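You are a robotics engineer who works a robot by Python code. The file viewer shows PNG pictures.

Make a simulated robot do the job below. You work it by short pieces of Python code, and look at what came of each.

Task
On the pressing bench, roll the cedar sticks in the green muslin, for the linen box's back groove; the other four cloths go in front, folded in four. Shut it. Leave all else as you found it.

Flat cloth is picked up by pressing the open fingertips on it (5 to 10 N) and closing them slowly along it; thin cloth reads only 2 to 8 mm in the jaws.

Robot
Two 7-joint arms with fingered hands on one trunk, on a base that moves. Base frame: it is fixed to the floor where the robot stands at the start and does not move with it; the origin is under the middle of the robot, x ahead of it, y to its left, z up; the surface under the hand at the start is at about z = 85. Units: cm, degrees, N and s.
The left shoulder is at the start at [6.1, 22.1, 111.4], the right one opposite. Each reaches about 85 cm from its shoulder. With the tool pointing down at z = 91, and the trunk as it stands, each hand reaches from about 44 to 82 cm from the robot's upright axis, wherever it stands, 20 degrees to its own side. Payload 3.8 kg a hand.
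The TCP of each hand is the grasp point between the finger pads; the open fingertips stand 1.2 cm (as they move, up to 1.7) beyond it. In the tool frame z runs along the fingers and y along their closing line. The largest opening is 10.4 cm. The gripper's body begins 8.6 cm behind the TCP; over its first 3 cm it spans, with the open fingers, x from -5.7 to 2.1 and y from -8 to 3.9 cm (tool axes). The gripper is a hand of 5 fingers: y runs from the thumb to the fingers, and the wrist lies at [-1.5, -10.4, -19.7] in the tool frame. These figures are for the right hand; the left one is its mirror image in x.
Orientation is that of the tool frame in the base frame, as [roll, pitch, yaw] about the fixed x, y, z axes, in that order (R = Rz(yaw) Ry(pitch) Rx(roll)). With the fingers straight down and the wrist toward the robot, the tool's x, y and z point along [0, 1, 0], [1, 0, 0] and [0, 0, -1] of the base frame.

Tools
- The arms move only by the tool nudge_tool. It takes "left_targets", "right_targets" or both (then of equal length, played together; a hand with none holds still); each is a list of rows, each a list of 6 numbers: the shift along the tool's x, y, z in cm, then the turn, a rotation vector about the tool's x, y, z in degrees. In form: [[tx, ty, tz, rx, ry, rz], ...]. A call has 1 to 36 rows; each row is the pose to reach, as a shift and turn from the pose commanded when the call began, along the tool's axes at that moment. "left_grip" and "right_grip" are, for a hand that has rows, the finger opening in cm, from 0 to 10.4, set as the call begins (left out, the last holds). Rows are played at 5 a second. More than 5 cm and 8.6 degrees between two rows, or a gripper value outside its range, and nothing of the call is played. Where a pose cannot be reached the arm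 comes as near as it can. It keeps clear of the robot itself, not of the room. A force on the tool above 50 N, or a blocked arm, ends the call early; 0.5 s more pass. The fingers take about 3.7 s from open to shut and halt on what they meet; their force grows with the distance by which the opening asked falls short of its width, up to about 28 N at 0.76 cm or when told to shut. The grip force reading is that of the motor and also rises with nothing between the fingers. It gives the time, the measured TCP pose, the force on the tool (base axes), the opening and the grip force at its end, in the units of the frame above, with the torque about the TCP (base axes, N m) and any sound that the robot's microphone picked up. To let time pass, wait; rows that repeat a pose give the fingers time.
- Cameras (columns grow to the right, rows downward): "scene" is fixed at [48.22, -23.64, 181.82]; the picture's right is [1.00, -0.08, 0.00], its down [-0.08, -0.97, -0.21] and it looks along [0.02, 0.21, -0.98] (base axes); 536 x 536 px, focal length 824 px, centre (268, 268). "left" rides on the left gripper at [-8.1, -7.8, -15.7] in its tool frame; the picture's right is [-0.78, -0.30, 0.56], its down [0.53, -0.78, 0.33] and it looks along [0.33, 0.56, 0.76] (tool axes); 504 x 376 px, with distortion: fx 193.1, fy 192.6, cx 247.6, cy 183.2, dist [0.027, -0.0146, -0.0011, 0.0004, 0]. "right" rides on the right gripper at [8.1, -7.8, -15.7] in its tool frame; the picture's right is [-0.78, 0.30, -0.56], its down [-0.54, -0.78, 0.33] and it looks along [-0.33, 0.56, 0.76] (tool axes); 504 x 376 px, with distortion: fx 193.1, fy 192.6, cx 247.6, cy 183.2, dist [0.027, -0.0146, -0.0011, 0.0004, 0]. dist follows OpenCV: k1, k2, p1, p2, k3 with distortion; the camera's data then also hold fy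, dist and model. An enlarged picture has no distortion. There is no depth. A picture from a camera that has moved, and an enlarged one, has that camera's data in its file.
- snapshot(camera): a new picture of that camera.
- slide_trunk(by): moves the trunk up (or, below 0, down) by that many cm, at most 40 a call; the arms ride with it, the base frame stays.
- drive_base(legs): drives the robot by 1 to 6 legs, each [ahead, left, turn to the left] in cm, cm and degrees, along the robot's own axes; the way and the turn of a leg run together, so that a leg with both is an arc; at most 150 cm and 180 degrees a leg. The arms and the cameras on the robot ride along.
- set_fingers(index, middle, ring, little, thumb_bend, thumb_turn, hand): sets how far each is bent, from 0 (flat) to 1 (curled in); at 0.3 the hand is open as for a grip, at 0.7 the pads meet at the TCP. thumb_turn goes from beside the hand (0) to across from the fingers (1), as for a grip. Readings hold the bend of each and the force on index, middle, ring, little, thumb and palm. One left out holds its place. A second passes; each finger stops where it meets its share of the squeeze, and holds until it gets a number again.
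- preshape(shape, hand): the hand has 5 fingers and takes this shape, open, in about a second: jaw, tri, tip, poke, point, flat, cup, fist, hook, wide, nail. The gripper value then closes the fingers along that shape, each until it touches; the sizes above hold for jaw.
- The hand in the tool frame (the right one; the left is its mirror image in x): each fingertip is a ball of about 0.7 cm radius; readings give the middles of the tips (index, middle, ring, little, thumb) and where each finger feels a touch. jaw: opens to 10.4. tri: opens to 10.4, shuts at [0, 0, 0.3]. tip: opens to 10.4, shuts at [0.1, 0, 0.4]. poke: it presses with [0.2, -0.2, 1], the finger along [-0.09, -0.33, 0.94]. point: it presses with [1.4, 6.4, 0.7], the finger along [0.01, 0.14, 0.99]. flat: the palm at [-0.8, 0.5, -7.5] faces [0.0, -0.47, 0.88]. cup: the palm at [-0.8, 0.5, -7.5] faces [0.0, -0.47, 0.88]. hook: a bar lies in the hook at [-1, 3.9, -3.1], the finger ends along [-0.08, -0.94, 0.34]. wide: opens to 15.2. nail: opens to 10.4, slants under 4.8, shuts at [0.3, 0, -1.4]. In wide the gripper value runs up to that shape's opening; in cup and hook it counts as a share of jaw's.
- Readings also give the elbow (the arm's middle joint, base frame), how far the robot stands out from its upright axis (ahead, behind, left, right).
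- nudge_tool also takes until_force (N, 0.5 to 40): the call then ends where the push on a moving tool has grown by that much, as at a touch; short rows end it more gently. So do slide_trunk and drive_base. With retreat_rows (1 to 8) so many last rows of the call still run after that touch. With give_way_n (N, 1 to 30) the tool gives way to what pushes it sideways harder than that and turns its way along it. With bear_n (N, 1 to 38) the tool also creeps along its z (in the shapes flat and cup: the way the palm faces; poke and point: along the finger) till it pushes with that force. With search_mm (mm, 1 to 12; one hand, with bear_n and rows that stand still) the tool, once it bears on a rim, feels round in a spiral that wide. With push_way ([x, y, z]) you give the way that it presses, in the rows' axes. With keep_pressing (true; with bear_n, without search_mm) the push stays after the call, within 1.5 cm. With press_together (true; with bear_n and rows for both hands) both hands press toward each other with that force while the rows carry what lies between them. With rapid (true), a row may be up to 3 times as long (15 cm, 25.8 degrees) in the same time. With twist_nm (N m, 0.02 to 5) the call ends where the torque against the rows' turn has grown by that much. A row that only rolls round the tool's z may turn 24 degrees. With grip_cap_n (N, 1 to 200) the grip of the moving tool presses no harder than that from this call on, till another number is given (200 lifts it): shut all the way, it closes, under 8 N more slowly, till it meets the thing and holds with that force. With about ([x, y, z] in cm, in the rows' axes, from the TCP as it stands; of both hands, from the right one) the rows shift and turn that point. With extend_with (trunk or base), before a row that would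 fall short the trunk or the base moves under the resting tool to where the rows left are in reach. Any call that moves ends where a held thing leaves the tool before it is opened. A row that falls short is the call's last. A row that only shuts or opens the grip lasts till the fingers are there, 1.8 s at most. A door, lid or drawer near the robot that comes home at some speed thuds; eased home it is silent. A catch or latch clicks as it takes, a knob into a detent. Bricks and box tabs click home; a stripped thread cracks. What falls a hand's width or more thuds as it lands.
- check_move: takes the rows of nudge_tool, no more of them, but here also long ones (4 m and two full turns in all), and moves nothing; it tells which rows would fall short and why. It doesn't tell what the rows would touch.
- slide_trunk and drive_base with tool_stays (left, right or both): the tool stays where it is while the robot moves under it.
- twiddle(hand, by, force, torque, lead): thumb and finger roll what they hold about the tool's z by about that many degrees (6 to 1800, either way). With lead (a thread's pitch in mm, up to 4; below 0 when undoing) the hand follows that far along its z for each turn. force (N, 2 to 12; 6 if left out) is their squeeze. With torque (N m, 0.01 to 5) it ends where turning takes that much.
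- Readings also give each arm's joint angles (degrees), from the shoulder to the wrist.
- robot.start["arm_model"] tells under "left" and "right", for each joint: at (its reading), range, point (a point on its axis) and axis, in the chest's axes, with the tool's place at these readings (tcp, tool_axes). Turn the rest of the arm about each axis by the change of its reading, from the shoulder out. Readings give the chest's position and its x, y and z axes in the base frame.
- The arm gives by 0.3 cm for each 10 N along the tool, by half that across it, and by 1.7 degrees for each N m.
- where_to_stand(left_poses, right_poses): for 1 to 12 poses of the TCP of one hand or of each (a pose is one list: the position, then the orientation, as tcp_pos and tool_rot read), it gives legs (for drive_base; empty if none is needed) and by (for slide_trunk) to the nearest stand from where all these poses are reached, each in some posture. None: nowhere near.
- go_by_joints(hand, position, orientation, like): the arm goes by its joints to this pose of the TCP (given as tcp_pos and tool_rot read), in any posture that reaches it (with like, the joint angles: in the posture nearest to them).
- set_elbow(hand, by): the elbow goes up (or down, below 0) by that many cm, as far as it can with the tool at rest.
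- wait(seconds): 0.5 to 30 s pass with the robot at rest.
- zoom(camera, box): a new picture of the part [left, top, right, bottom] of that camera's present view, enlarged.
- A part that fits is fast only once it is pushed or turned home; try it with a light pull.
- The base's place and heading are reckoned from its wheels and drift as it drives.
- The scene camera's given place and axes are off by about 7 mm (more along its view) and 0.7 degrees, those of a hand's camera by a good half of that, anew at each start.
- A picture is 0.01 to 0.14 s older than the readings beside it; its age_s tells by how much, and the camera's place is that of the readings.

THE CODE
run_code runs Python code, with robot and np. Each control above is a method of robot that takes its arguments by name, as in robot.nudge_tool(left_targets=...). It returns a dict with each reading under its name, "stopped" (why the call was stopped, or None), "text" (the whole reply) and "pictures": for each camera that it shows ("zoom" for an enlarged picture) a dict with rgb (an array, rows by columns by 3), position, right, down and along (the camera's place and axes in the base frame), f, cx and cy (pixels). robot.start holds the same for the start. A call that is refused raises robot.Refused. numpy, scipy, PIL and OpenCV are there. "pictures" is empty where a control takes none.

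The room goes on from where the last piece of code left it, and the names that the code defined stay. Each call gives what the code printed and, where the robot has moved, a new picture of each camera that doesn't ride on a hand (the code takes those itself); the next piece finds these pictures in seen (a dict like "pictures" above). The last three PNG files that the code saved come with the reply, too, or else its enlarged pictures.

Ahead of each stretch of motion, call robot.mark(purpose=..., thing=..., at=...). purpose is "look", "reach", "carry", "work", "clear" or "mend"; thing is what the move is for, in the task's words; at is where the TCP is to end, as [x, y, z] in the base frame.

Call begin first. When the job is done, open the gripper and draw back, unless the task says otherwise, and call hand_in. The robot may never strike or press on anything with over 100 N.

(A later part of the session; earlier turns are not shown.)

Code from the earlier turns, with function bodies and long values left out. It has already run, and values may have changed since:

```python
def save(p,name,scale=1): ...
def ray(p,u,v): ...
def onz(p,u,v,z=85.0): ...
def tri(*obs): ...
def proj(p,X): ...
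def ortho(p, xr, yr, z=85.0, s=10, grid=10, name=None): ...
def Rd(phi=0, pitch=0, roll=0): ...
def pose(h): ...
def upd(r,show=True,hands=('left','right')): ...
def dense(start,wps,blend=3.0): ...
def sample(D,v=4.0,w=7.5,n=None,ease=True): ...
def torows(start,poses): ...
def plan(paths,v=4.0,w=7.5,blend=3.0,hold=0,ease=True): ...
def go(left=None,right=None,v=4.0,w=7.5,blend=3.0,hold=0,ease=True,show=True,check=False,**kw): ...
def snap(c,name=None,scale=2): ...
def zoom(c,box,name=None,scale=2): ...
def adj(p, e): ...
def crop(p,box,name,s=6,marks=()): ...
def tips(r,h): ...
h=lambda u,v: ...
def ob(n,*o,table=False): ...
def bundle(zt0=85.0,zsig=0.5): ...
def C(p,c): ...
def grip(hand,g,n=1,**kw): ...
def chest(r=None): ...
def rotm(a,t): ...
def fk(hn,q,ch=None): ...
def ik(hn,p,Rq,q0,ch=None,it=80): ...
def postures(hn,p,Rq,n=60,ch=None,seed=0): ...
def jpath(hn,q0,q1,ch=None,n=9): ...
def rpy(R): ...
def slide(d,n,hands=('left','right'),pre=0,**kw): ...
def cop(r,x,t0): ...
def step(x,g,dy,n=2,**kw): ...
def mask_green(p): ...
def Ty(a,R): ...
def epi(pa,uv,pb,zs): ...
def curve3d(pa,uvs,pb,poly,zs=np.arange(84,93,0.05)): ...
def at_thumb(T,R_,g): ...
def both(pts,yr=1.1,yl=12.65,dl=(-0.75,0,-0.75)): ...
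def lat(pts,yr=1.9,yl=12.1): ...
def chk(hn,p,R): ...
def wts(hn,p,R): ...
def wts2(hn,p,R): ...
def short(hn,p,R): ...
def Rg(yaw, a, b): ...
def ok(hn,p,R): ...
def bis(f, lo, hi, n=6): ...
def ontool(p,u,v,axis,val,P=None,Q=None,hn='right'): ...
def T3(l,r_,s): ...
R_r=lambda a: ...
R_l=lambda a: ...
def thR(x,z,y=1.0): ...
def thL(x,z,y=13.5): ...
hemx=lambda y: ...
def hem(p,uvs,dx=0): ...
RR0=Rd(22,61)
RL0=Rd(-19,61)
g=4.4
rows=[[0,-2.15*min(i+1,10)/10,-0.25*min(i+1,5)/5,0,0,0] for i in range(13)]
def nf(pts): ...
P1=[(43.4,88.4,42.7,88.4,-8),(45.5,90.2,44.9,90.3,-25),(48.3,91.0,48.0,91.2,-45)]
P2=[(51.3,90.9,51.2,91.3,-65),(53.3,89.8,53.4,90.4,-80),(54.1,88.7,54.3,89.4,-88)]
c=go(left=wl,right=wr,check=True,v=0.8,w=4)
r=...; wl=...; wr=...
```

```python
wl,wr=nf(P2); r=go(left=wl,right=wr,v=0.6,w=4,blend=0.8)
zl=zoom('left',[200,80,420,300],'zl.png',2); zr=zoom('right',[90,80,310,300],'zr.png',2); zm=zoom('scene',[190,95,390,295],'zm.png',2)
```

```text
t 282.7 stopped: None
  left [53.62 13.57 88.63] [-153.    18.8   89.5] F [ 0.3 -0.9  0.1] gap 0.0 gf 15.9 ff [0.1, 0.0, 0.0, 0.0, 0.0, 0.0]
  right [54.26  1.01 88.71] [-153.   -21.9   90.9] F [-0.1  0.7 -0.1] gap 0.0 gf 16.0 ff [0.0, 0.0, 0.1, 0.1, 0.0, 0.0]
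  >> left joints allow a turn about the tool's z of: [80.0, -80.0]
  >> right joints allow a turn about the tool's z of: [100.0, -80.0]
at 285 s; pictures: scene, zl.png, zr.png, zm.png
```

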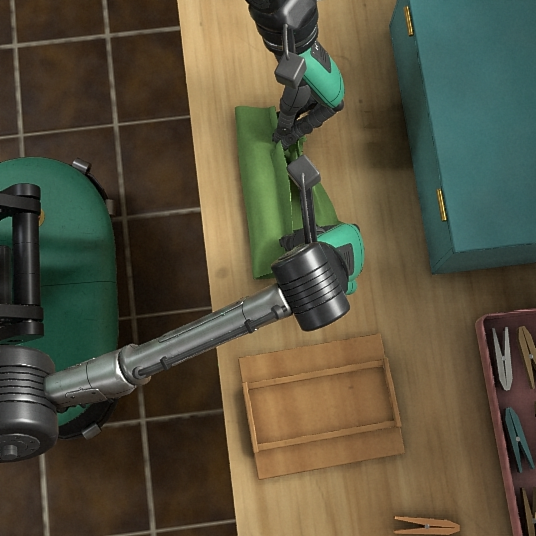

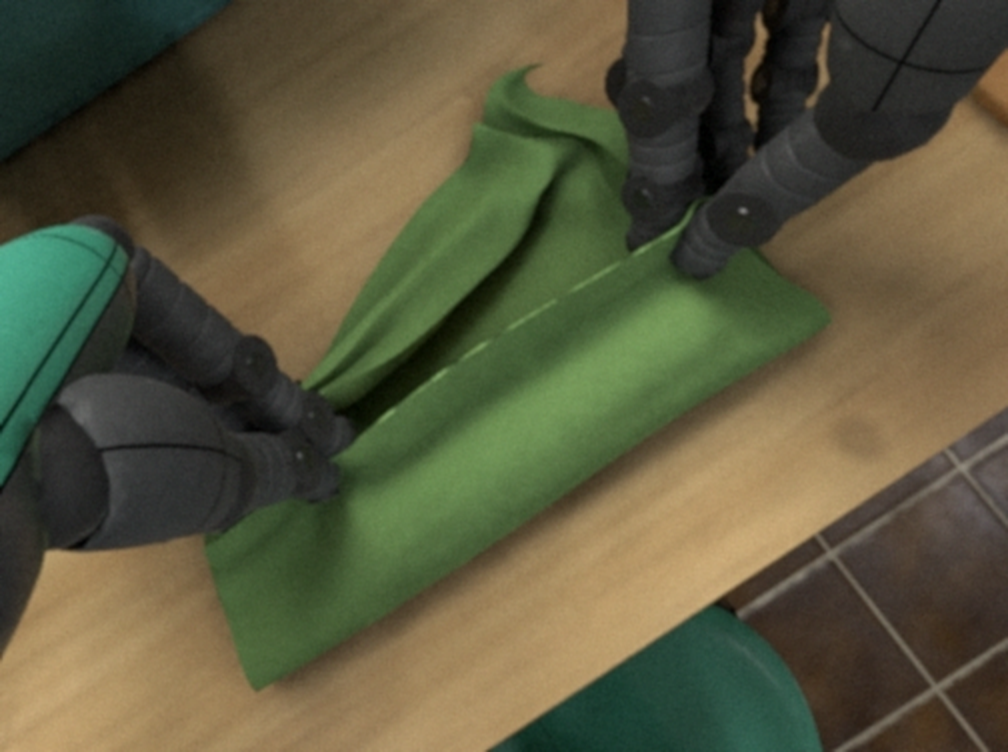

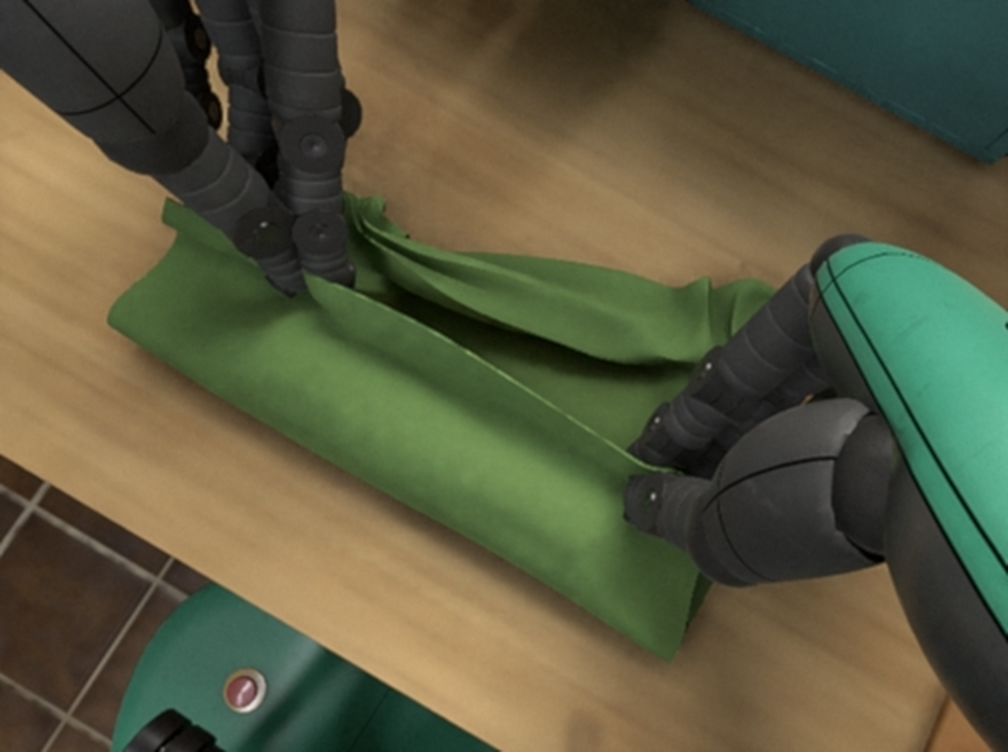

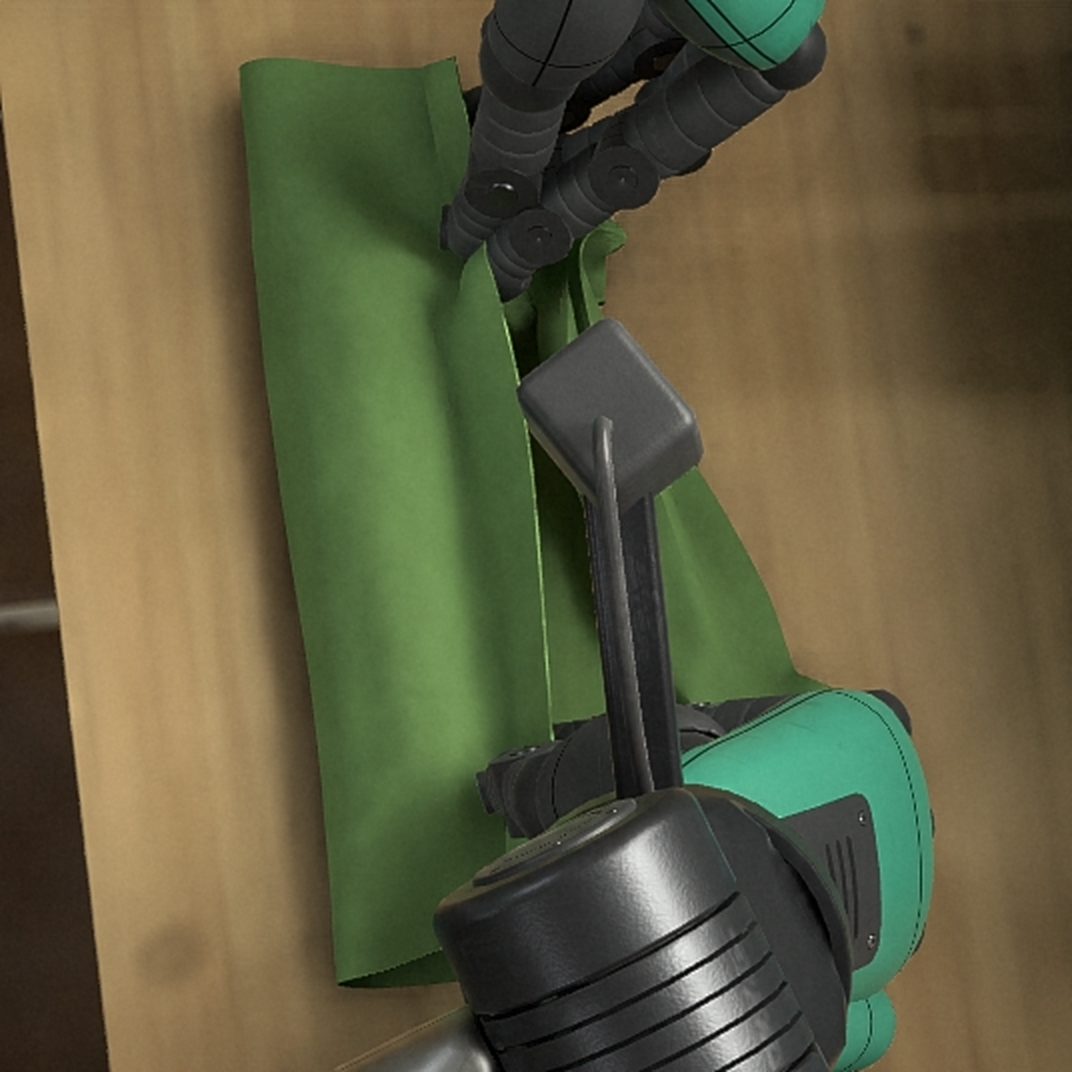

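```python
rows=[[0,0.9*min(i+1,4)/4,-0.3*min(i+1,4)/4,0,0,0] for i in range(5)]
r=upd(robot.nudge_tool(left_targets=rows,right_targets=rows,left_grip=1.8,right_grip=1.8))
zl=zoom('left',[200,80,420,300],'zl.png',2); zr=zoom('right',[90,80,310,300],'zr.png',2); zm=zoom('scene',[190,95,390,295],'zm.png',2)
print(tips(r,'left'),tips(r,'right'))
```

```text
t 289.0 stopped: None
  left [54.59 13.57 88.52] [-153.1   18.7   89.5] F [ 0.4 -0.4 -0.1] gap 1.9 gf 0.0 ff [0.0, 0.1, 0.0, 0.0, 0.1, 0.0]
  right [55.17  1.02 88.58] [-153.1  -21.9   91. ] F [ 0.   0.  -0.3] gap 1.79 gf 0.1 ff [0.0, 0.1, 0.0, 0.0, 0.0, 0.0]
  >> left joints allow a turn about the tool's z of: [80.0, -80.0]
  >> right joints allow a turn about the tool's z of: [90.0, -70.0]
[[55.82 12.67 87.7 ]
 [55.86 14.19 87.11]
 [56.12 15.97 86.86]
 [56.85 17.73 87.29]
 [52.95 13.74 88.95]] [[56.4   2.02 87.79]
 [56.47  0.43 87.17]
 [56.63 -1.3  86.87]
 [57.48 -2.92 87.18]
 [53.51  0.77 89.03]]
at 289 s; pictures: scene, zl.png, zr.png, zm.png
```

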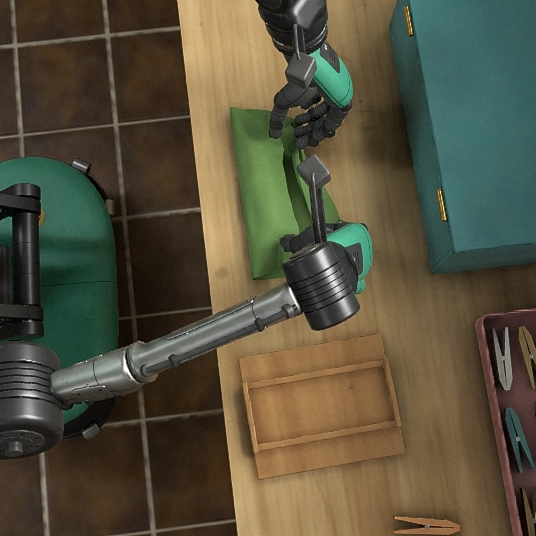

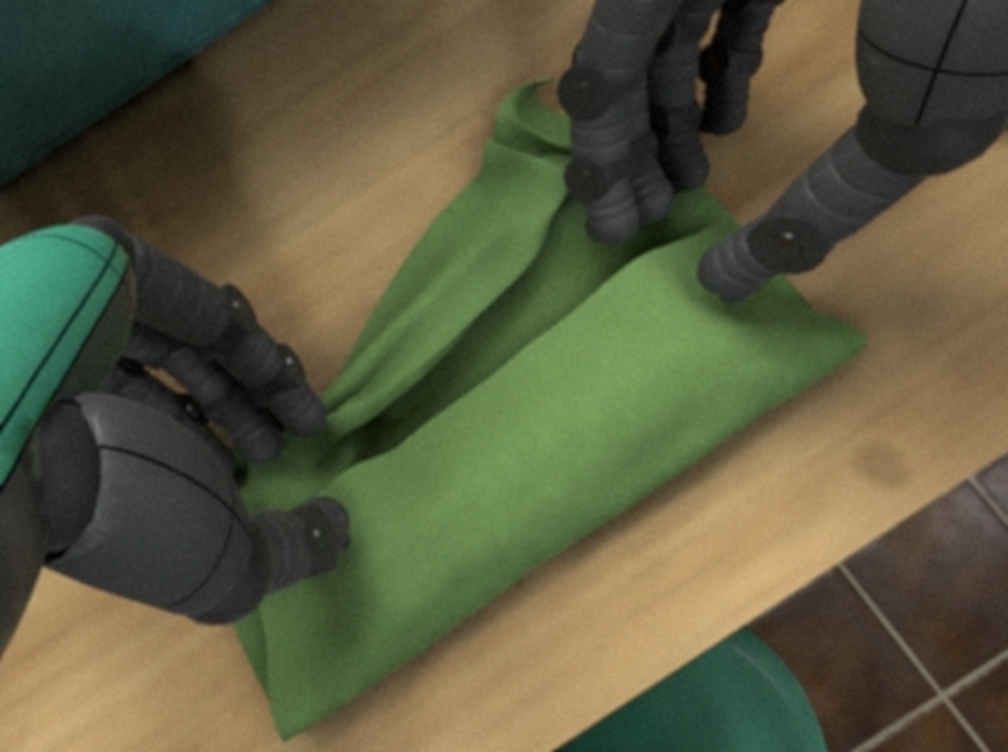

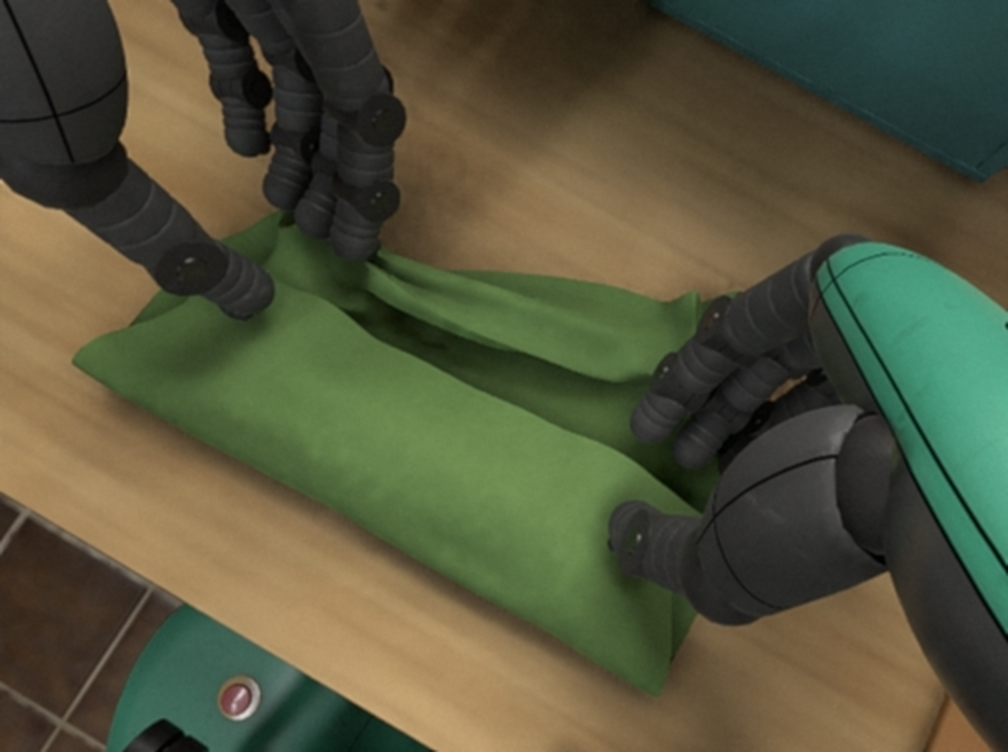

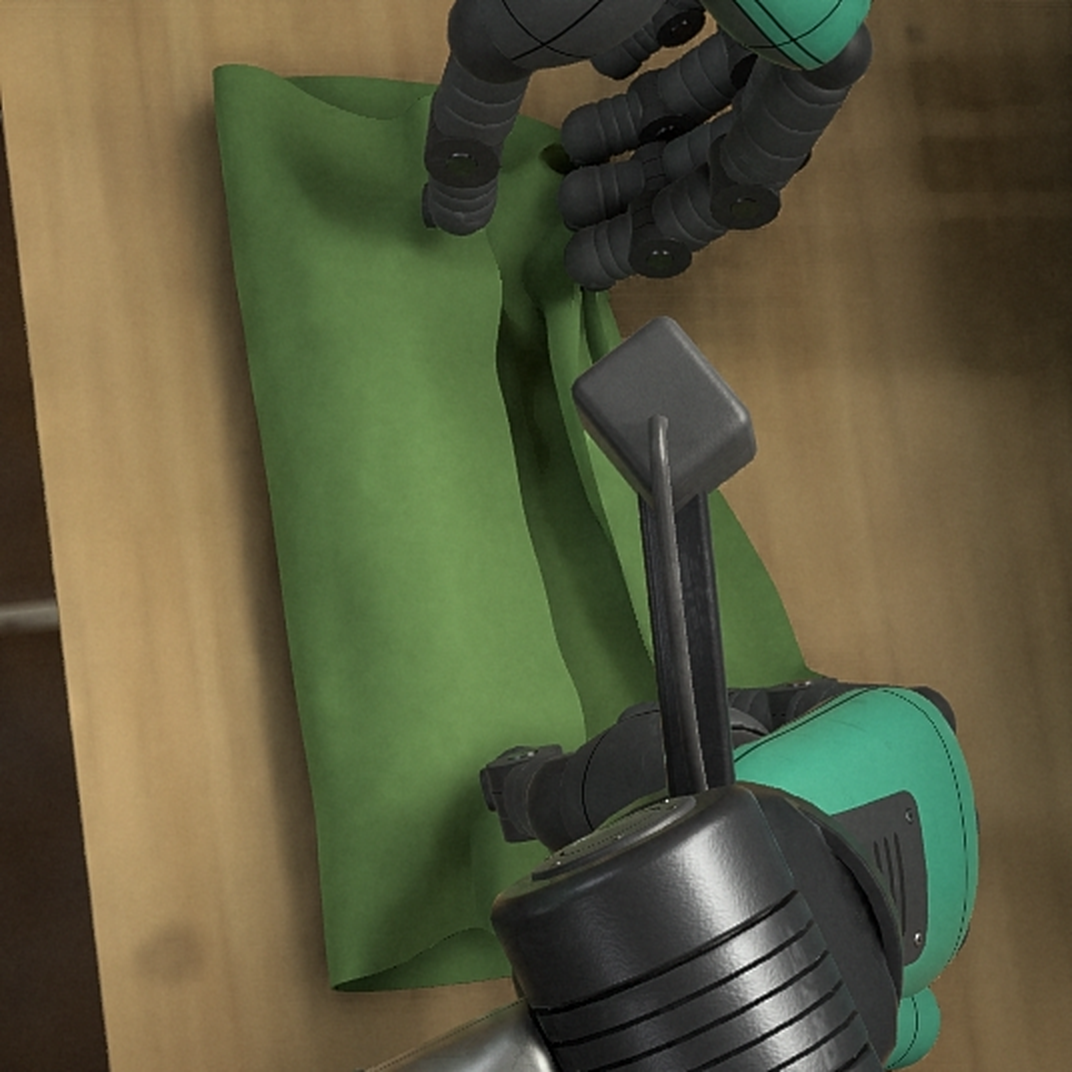

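```python
robot.mark(purpose='reach',thing='green muslin',at=[60,-4,93])
wr=[([55.8,0.6,91],Ty(-84,RR0)),([59,-5,94],Rd(50,-8))]
wl=[([55.2,14.0,91],Ty(-84,RL0)),([58,19,94],Rd(-48,-8))]
c=go(left=wl,right=wr,check=True)
r=go(left=wl,right=wr,v=2,w=6,left_grip=3.5,right_grip=3.5)
zm=zoom('scene',[200,95,390,295],'zm.png',2); pl=snap('left','pl.png'); pr=snap('right','pr.png')
```

```text
9 rows: every row is in reach
left fingertips at the last pose, as now bent (base frame): [[58.5, 17.5, 93.4], [59.8, 18.6, 93.4], [61.2, 19.6, 93.8], [62.5, 20.4, 95.0], [56.8, 20.3, 94.0]]
right fingertips at the last pose, as now bent (base frame): [[59.5, -3.4, 93.4], [60.9, -4.4, 93.4], [62.2, -5.6, 93.8], [63.5, -6.1, 94.9], [57.9, -6.3, 93.9]]
t 291.6 stopped: None
  left [58.03 19.03 94.02] [-172.1    0.1   42.1] F [ 0.2 -0.1  0.3] gap 3.5 gf 0.0 ff [0.0, 0.1, 0.0, 0.0, 0.0, 0.0]
  right [59.01 -4.97 93.99] [-171.8    0.   140. ] F [0.2 0.  0.2] gap 3.33 gf 0.0 ff [0.0, 0.0, 0.0, 0.1, 0.0, 0.1]
  >> left joints allow a turn about the tool's z of: [60.0, -140.0]
  >> right joints allow a turn about the tool's z of: [160.0, -60.0]
at 292 s; pictures: scene, zm.png, pl.png, pr.png
```

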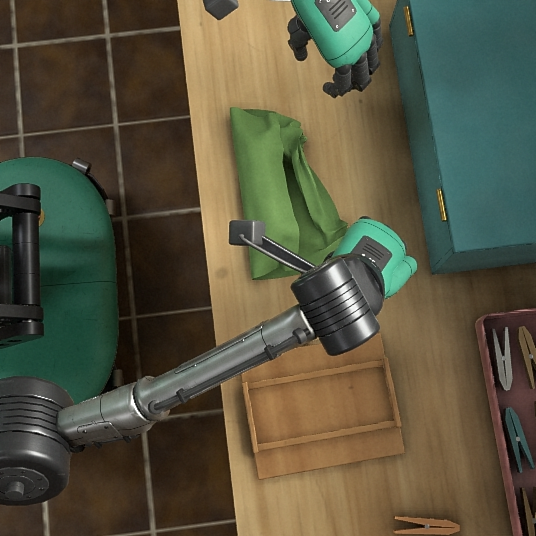

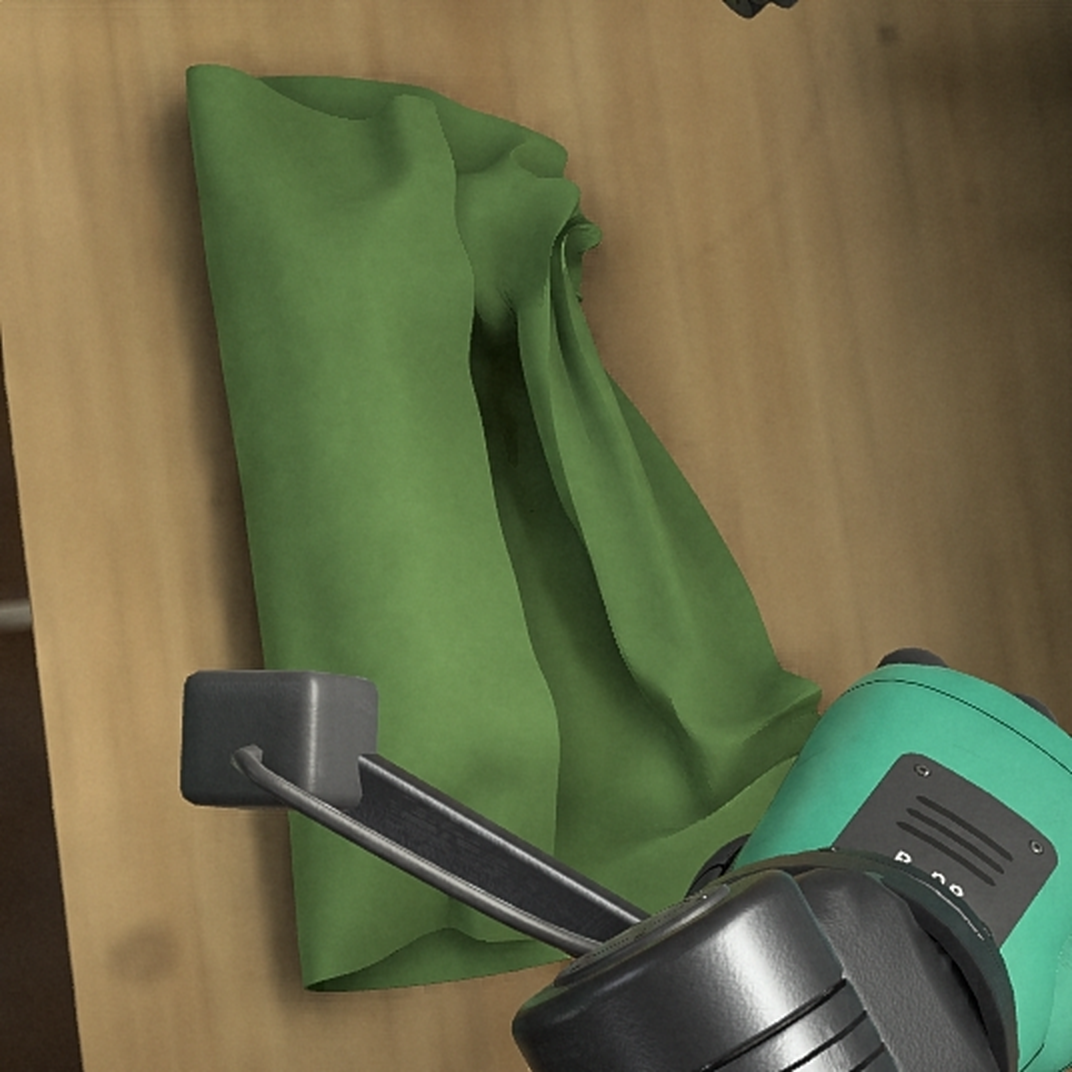

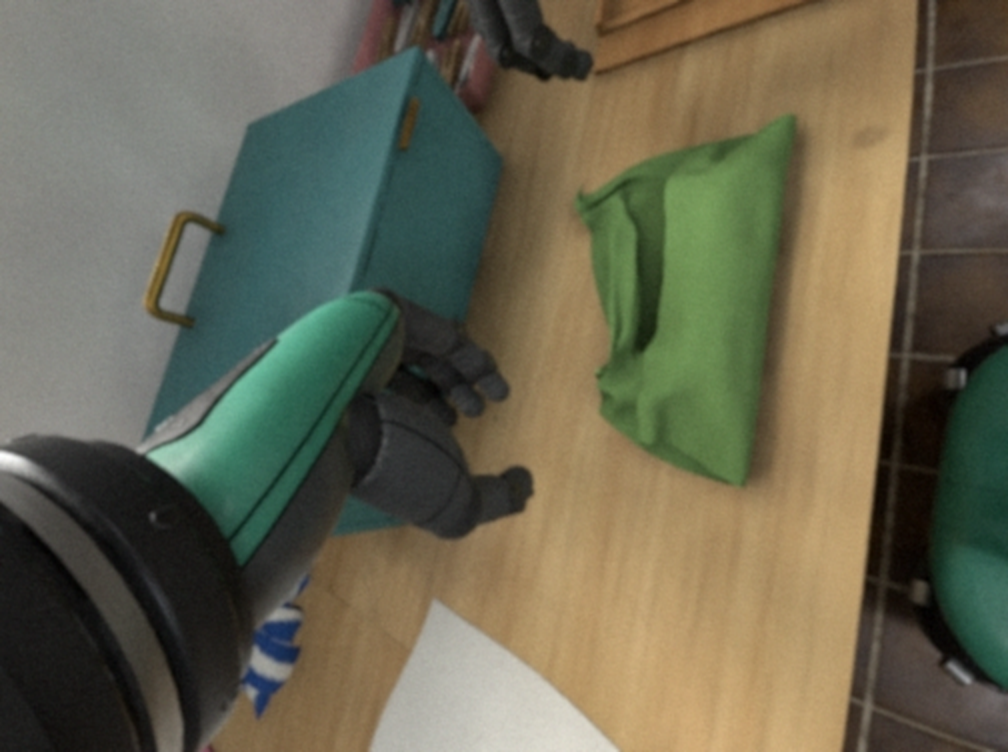

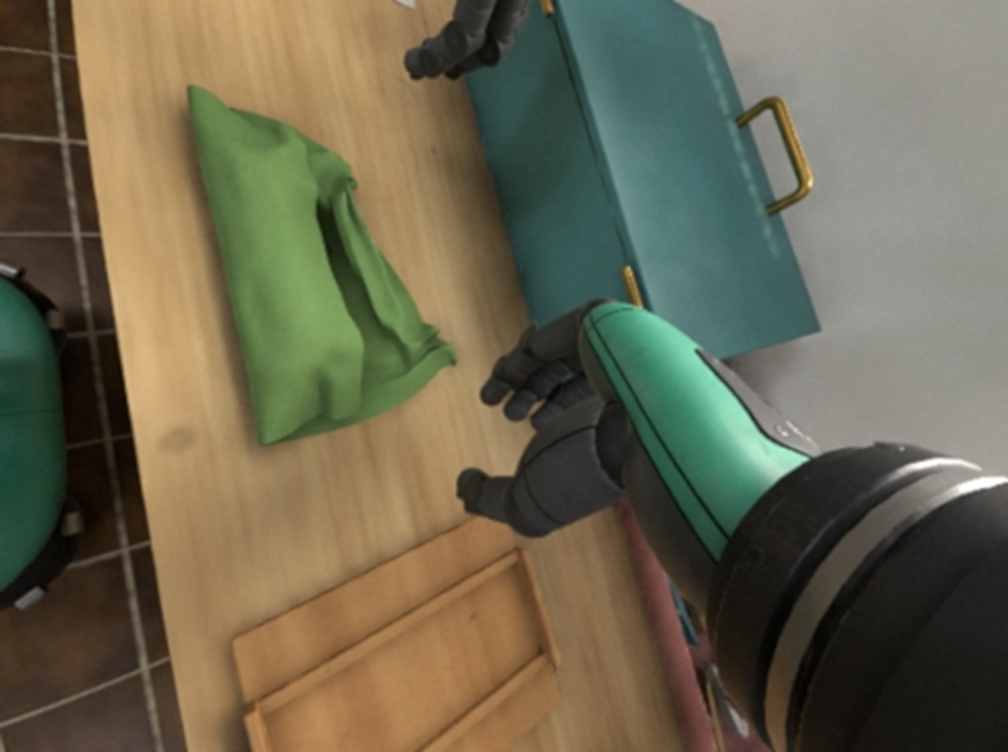

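```python
zr=zoom('right',[140,70,240,220],'zr.png',2); zl=zoom('left',[275,75,365,225],'zl.png',2)
pr_h=pr; pl_h=pl
pR=C(zr,'right'); pL=C(zl,'left'); pm=C(zm,'scene')
o=ortho(C(zr,'right'),(52,65),(-5,18),z=85.6,s=40,grid=2,name='o.png')
for uv in ((822,692),(780,665),(755,590),(700,495),(650,420),(607,370),(582,300),(600,238),(660,695),(600,590),(545,440),(515,315)): print(uv,onz(pm,uv[0]/2,uv[1]/2,85.6).round(1),onz(pm,uv[0]/2,uv[1]/2,87).round(1))
```

```text
(822, 692) [61.3  2.8 85.6] [61.1  2.4 87. ]
(780, 665) [60.5  3.5 85.6] [60.3  3.1 87. ]
(755, 590) [60.1  5.3 85.6] [59.9  4.9 87. ]
(700, 495) [59.   7.6 85.6] [58.9  7.2 87. ]
(650, 420) [58.1  9.5 85.6] [57.9  9.  87. ]
(607, 370) [57.2 10.8 85.6] [57.1 10.3 87. ]
(582, 300) [56.8 12.5 85.6] [56.7 12.  87. ]
(600, 238) [57.3 14.  85.6] [57.2 13.4 87. ]
(660, 695) [57.7  3.  85.6] [57.6  2.6 87. ]
(600, 590) [56.6  5.6 85.6] [56.4  5.1 87. ]
(545, 440) [55.6  9.2 85.6] [55.5  8.7 87. ]
(515, 315) [55.2 12.3 85.6] [55.1 11.7 87. ]
at 292 s; pictures: zr.png, zl.png, o.png
```

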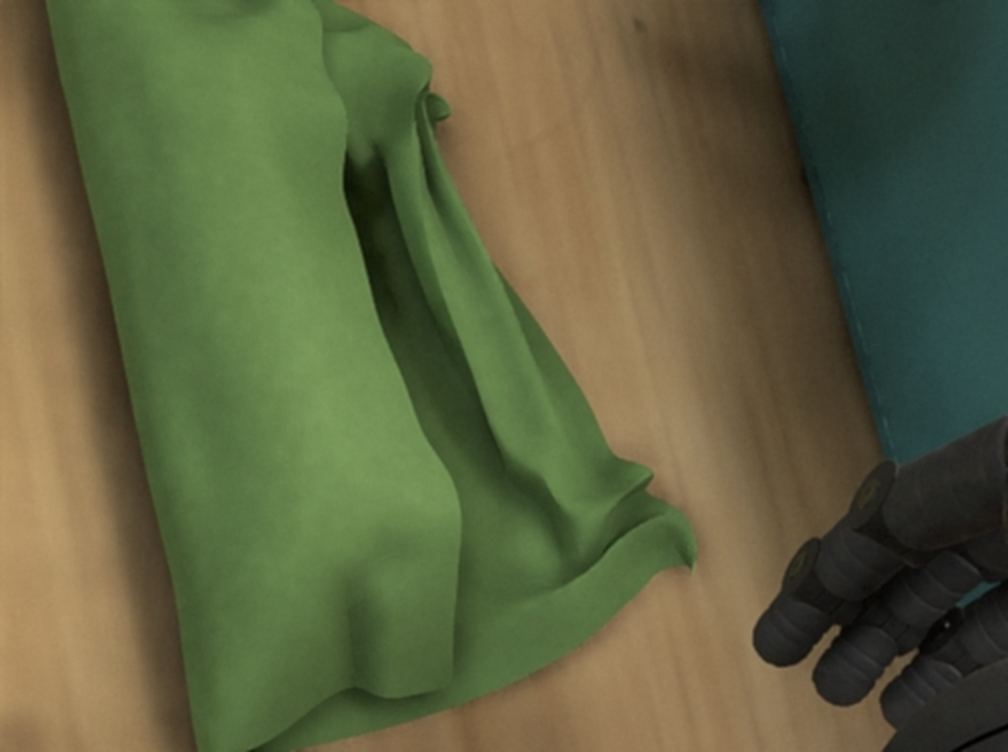

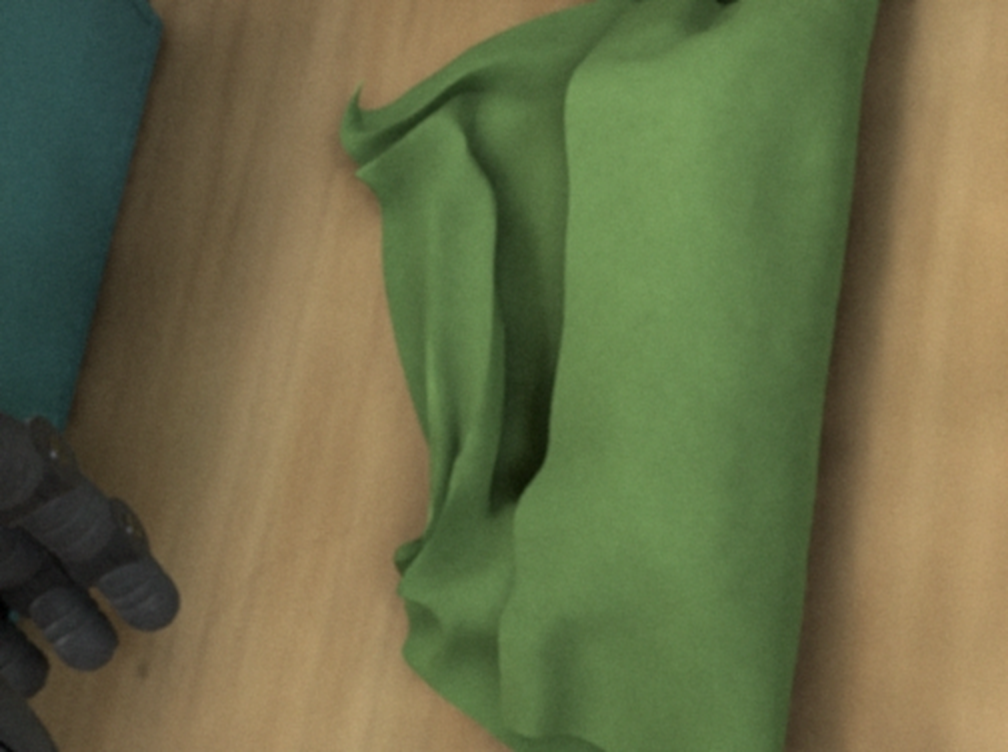

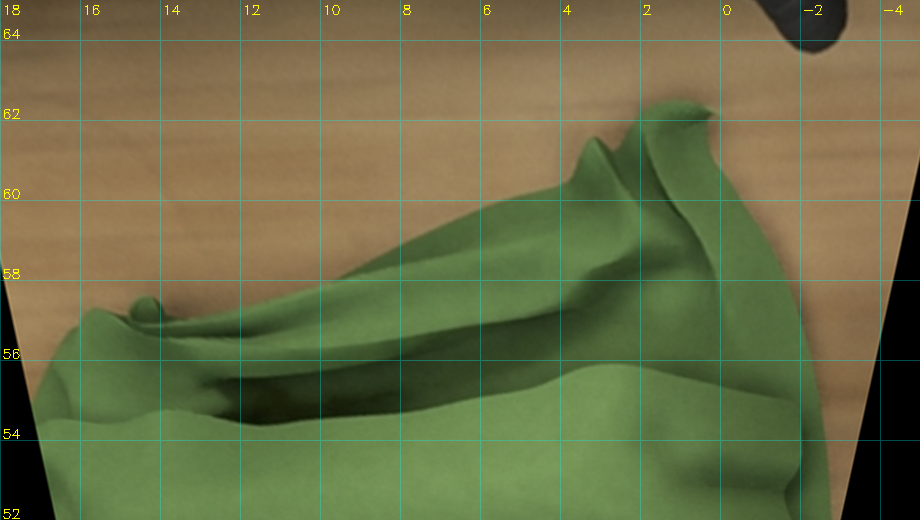

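```python
robot.mark(purpose='reach',thing='green muslin',at=[59.6,4.5,86.6])
wr=[([60,2,91],Rd(88,-2)),([59.65,4.5,88.6],Rd(97)),([59.65,4.5,87.0],Rd(97))]
c=go(right=wr,check=True)
if 'every row is in reach' in c['text']:
    r=go(right=wr,v=1.8,blend=1)
    r=slide([0,0,0],4,hands=('right',),bear_n=6.5)
    zr=zoom('right',[130,110,310,290],'zr.png',2); zl=zoom('left',[265,65,365,225],'zl.png',2)
    print(tips(r,'right'))
```

```text
8 rows: every row is in reach
right fingertips at the last pose, as now bent (base frame): [[58.8, 6.8, 86.6], [60.5, 7.0, 86.6], [62.1, 7.3, 87.1], [63.5, 7.7, 88.3], [60.0, 2.0, 86.7]]
t 293.9 stopped: None
  right [59.69  4.53 87.02] [-179.9    0.1 -173.1] F [0.2 0.  0. ] gap 3.33 gf 0.0 ff [0.1, 0.0, 0.1, 0.0, 0.0, 0.0]
  >> right joints allow a turn about the tool's z of: [170.0, -10.0]
t 294.9 stopped: None
  right [59.68  4.59 86.44] [ 179.9    0.3 -173.1] F [-0.6 -0.8  6.2] gap 3.39 gf 0.0 ff [0.1, 0.4, 0.0, 0.0, 0.2, 0.0]
  >> right joints allow a turn about the tool's z of: [170.0, -10.0]
   torque right [-0.05, 0.02, 0.02] [None, [-0.7, 2.33, 1.16], None, None, None]
[[58.75  6.81 85.99]
 [60.51  7.1  86.04]
 [62.1   7.35 86.47]
 [63.49  7.77 87.67]
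 [60.07  2.05 86.18]]
at 295 s; pictures: scene, zr.png, zl.png
```

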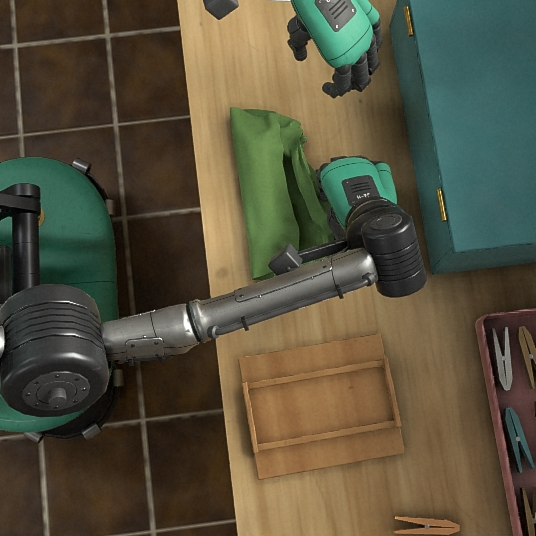

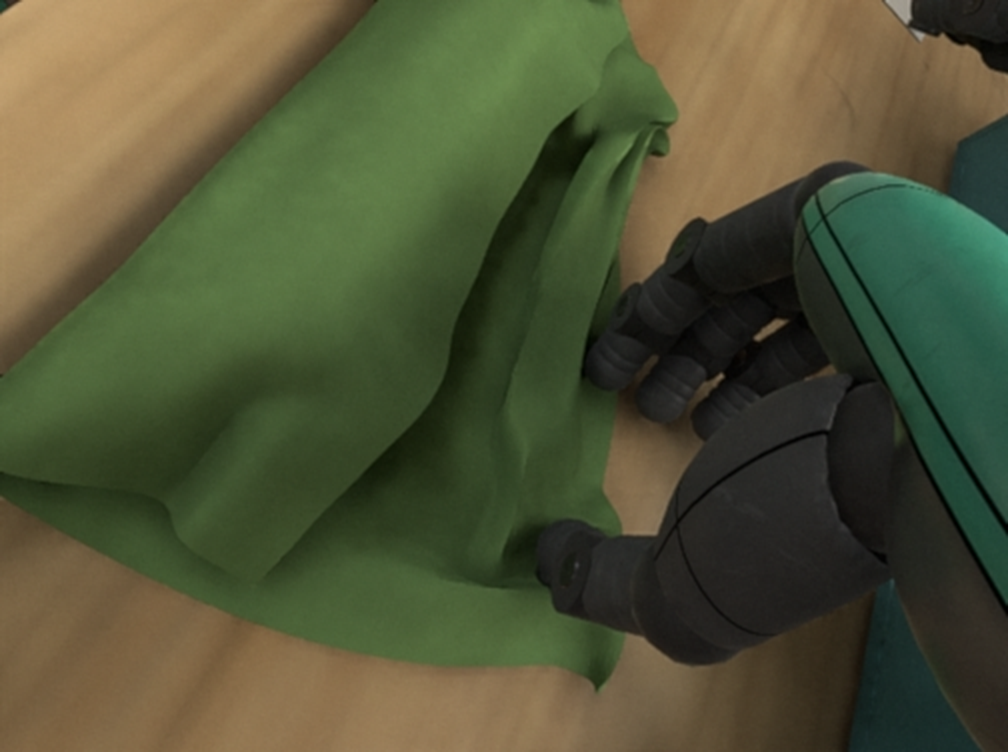

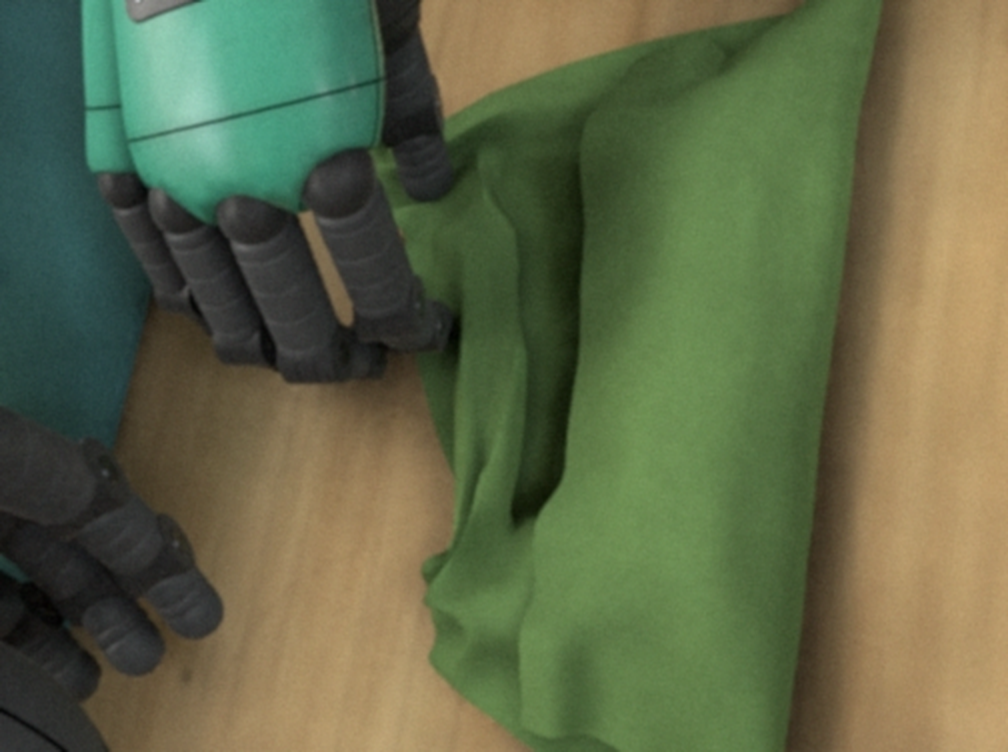

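```python
r=upd(robot.nudge_tool(right_targets=[[0,0.7*min(i+1,7)/7,0,0,0,0] for i in range(10)],right_grip=0,grip_cap_n=7,bear_n=6.5),True,('right',))
r=grip('right',0,2,grip_cap_n=18)
robot.mark(purpose='work',thing='green muslin',at=[62.3,4.0,87.3])
r=go(right=[([60.2,5.0,87.3],Rd(93)),([62.3,4.2,87.4],Rd(86))],v=0.6,blend=0.4)
zr=zoom('right',[110,90,310,290],'zr.png',2); zl=zoom('left',[255,65,375,235],'zl.png',2); zm=zoom('scene',[210,95,390,295],'zm.png',2)
```

```text
t 298.7 stopped: None
  right [59.64  5.15 86.48] [-180.     0.4 -173.2] F [ 0.3 -1.8  6.2] gap 0.0 gf 7.1 ff [0.1, 0.0, 0.0, 0.0, 1.6, 0.0]
  >> right joints allow a turn about the tool's z of: [170.0, -10.0]
t 299.5 stopped: None
  right [59.55  5.25 86.47] [ 179.9    0.4 -173.1] F [-1.6 -1.   6.6] gap 0.0 gf 17.8 ff [0.1, 3.9, 0.0, 0.0, 0.0, 0.0]
  >> right joints allow a turn about the tool's z of: [170.0, -10.0]
t 301.3 stopped: None
  right [62.34  4.17 86.98] [-180.     0.   176.2] F [0.1 0.1 0.2] gap 0.0 gf 18.9 ff [0.0, 0.1, 0.0, 0.0, 0.1, 0.0]
  >> right joints allow a turn about the tool's z of: [150.0, 0.0]
at 301 s; pictures: scene, zr.png, zl.png, zm.png
```

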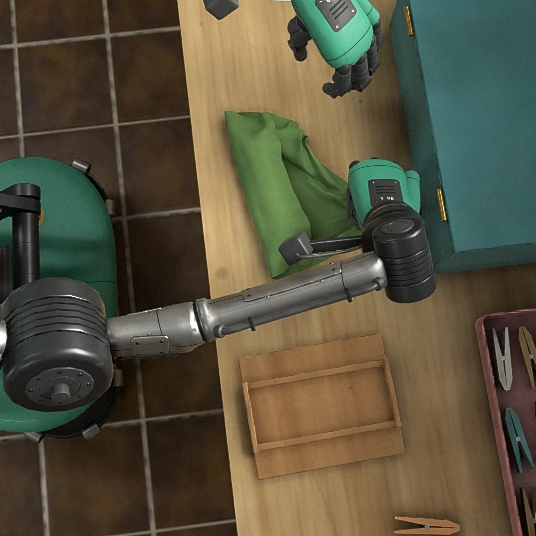

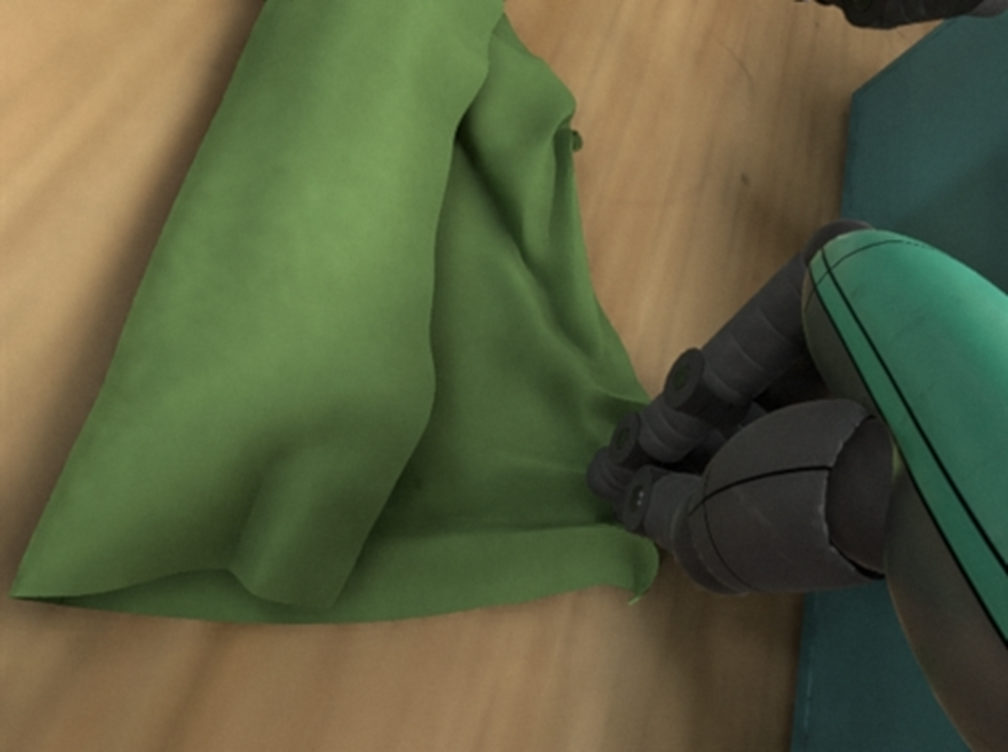

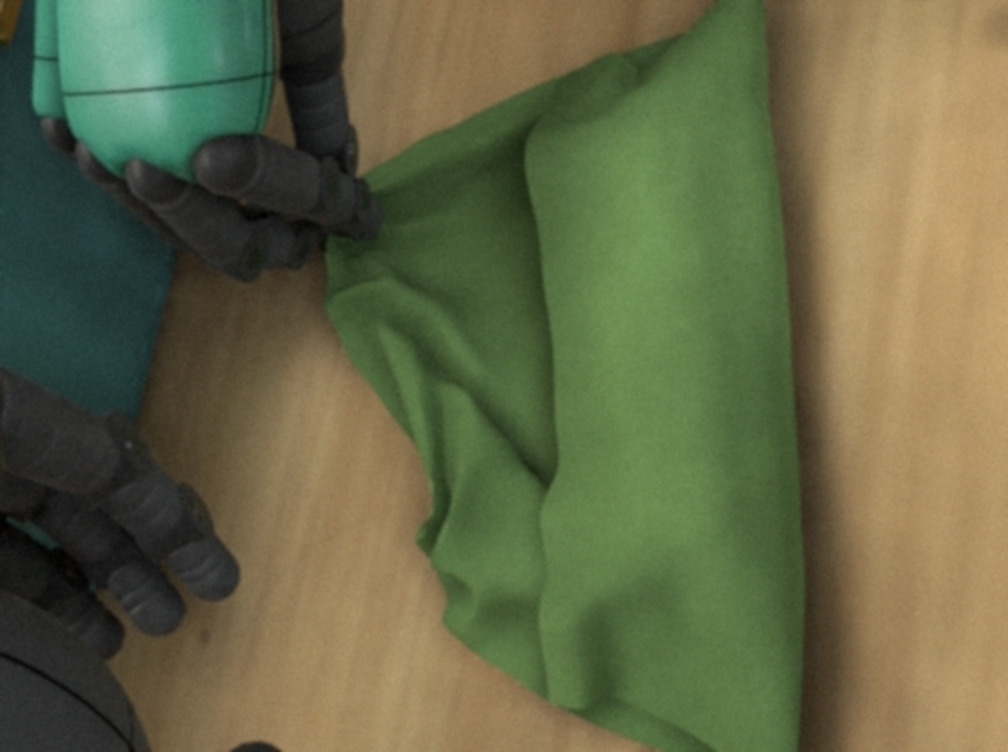

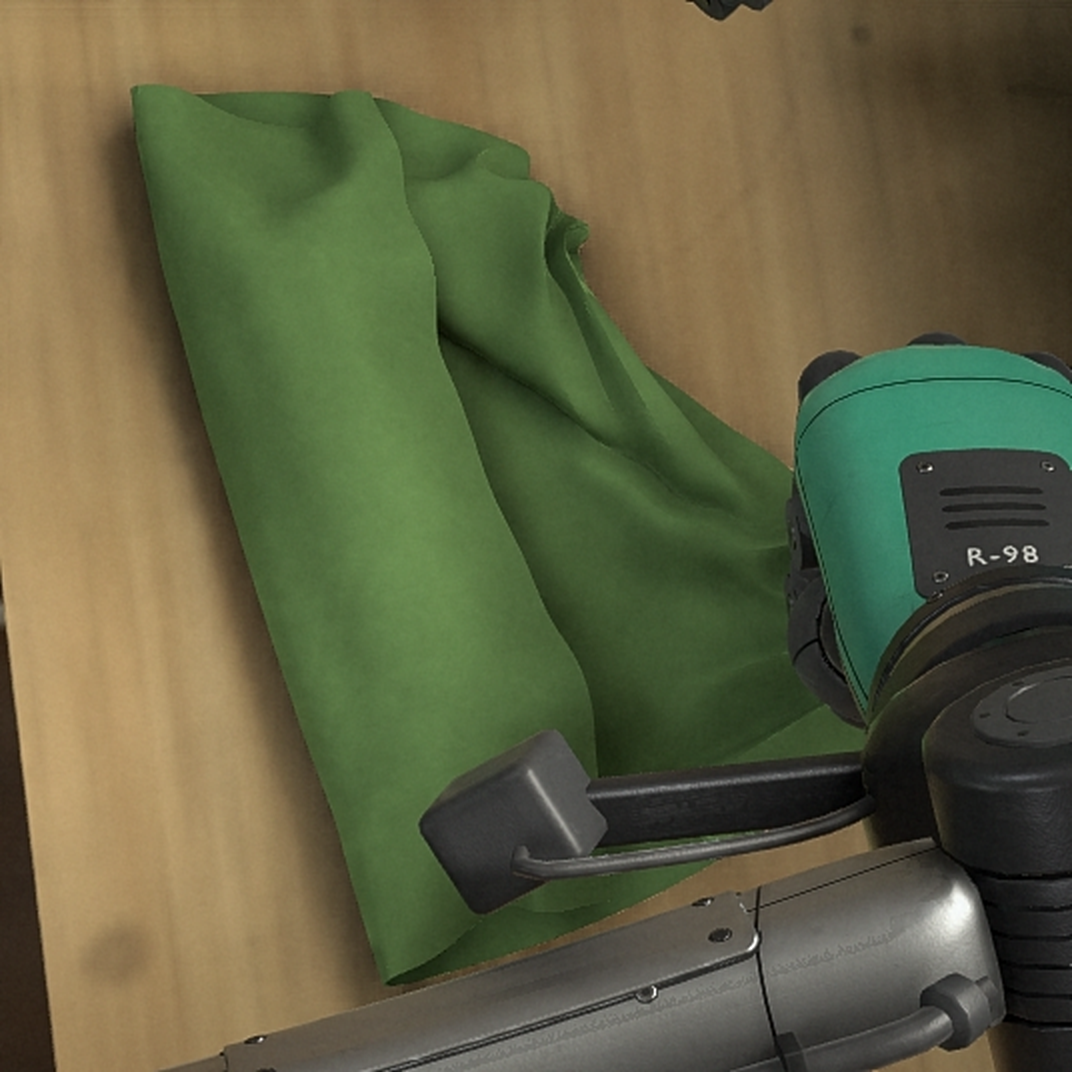

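```python
robot.mark(purpose='mend',thing='green muslin',at=[49.8,16.4,86.2])
r=grip('right',2.4,1)
RLh=Rd(-35,10)
wl=[([52,18,91.5],Rd(-40,5)),([49.7,16.4,88.8],RLh),([49.7,16.4,86.7],RLh)]
wr=[([62.4,4.4,89.2],Rd(86)),([61.2,6.5,90],Rd(86)),([60.2,8.0,89.5],Rd(86))]
c=go(left=wl,right=wr,check=True)
if 'every row is in reach' in c['text']:
    r=go(left=wl,right=wr,v=1.5,blend=0.8,left_grip=0,right_grip=0,grip_cap_n=8)
    r=upd(robot.nudge_tool(left_targets=[[0]*6]*4,bear_n=8,keep_pressing=True),True,('left',))
    zr=zoom('right',[110,90,310,290],'zr.png',2); zm=zoom('scene',[210,95,390,295],'zm.png',2)
    print(tips(r,'right'),r['right_fingertips'])
```

```text
t 302.6 stopped: None
  right [62.34  4.17 86.98] [-180.     0.   176.2] F [0.2 0.  0.1] gap 2.46 gf 0.0 ff [0.0, 0.0, 0.0, 0.0, 0.0, 0.1]
  >> right joints allow a turn about the tool's z of: [150.0, 0.0]
5 rows: every row is in reach
left fingertips at the last pose, as now bent (base frame): [[51.3, 14.5, 86.7], [52.3, 15.9, 86.7], [53.3, 17.2, 87.2], [54.2, 18.5, 88.4], [47.7, 17.7, 86.0]]
right fingertips at the last pose, as now bent (base frame): [[59.7, 9.9, 89.2], [61.4, 9.8, 89.1], [63.0, 9.8, 89.5], [64.7, 9.9, 90.7], [60.1, 6.0, 89.3]]
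t 305.1 stopped: None
  left [49.68 16.33 86.67] [170.1   0.   54.9] F [ 0.4 -0.4  0.5] gap 0.0 gf 8.0 ff [0.1, 0.0, 0.0, 0.0, 0.1, 0.1]
  right [60.28  8.02 89.5 ] [-180.     0.   175.7] F [ 0.1 -0.1  0. ] gap 0.0 gf 3.4 ff [0.0, 0.0, 0.0, 0.0, 0.1, 0.0]
  >> left joints allow a turn about the tool's z of: [190.0, -110.0]
  >> right joints allow a turn about the tool's z of: [170.0, -20.0]
t 306.5 stopped: None
  left [49.77 16.3  86.2 ] [169.8  -0.1  54.9] F [-1.3  0.8  7.7] gap 0.0 gf 7.6 ff [0.1, 0.0, 0.1, 0.0, 12.3, 0.0]
  >> left joints allow a turn about the tool's z of: [190.0, -110.0]
[[59.61  8.5  89.21]
 [61.21  8.29 89.25]
 [62.91  8.22 89.46]
 [64.4   8.33 90.82]
 [60.13  7.44 89.37]] [[0.57, 0.42, 0.38], [-1.04, 0.33, 0.34], [-2.74, 0.39, 0.13], [-4.22, 0.61, -1.23], [-0.03, -0.6, 0.22]]
at 306 s; pictures: scene, zr.png, zm.png
```

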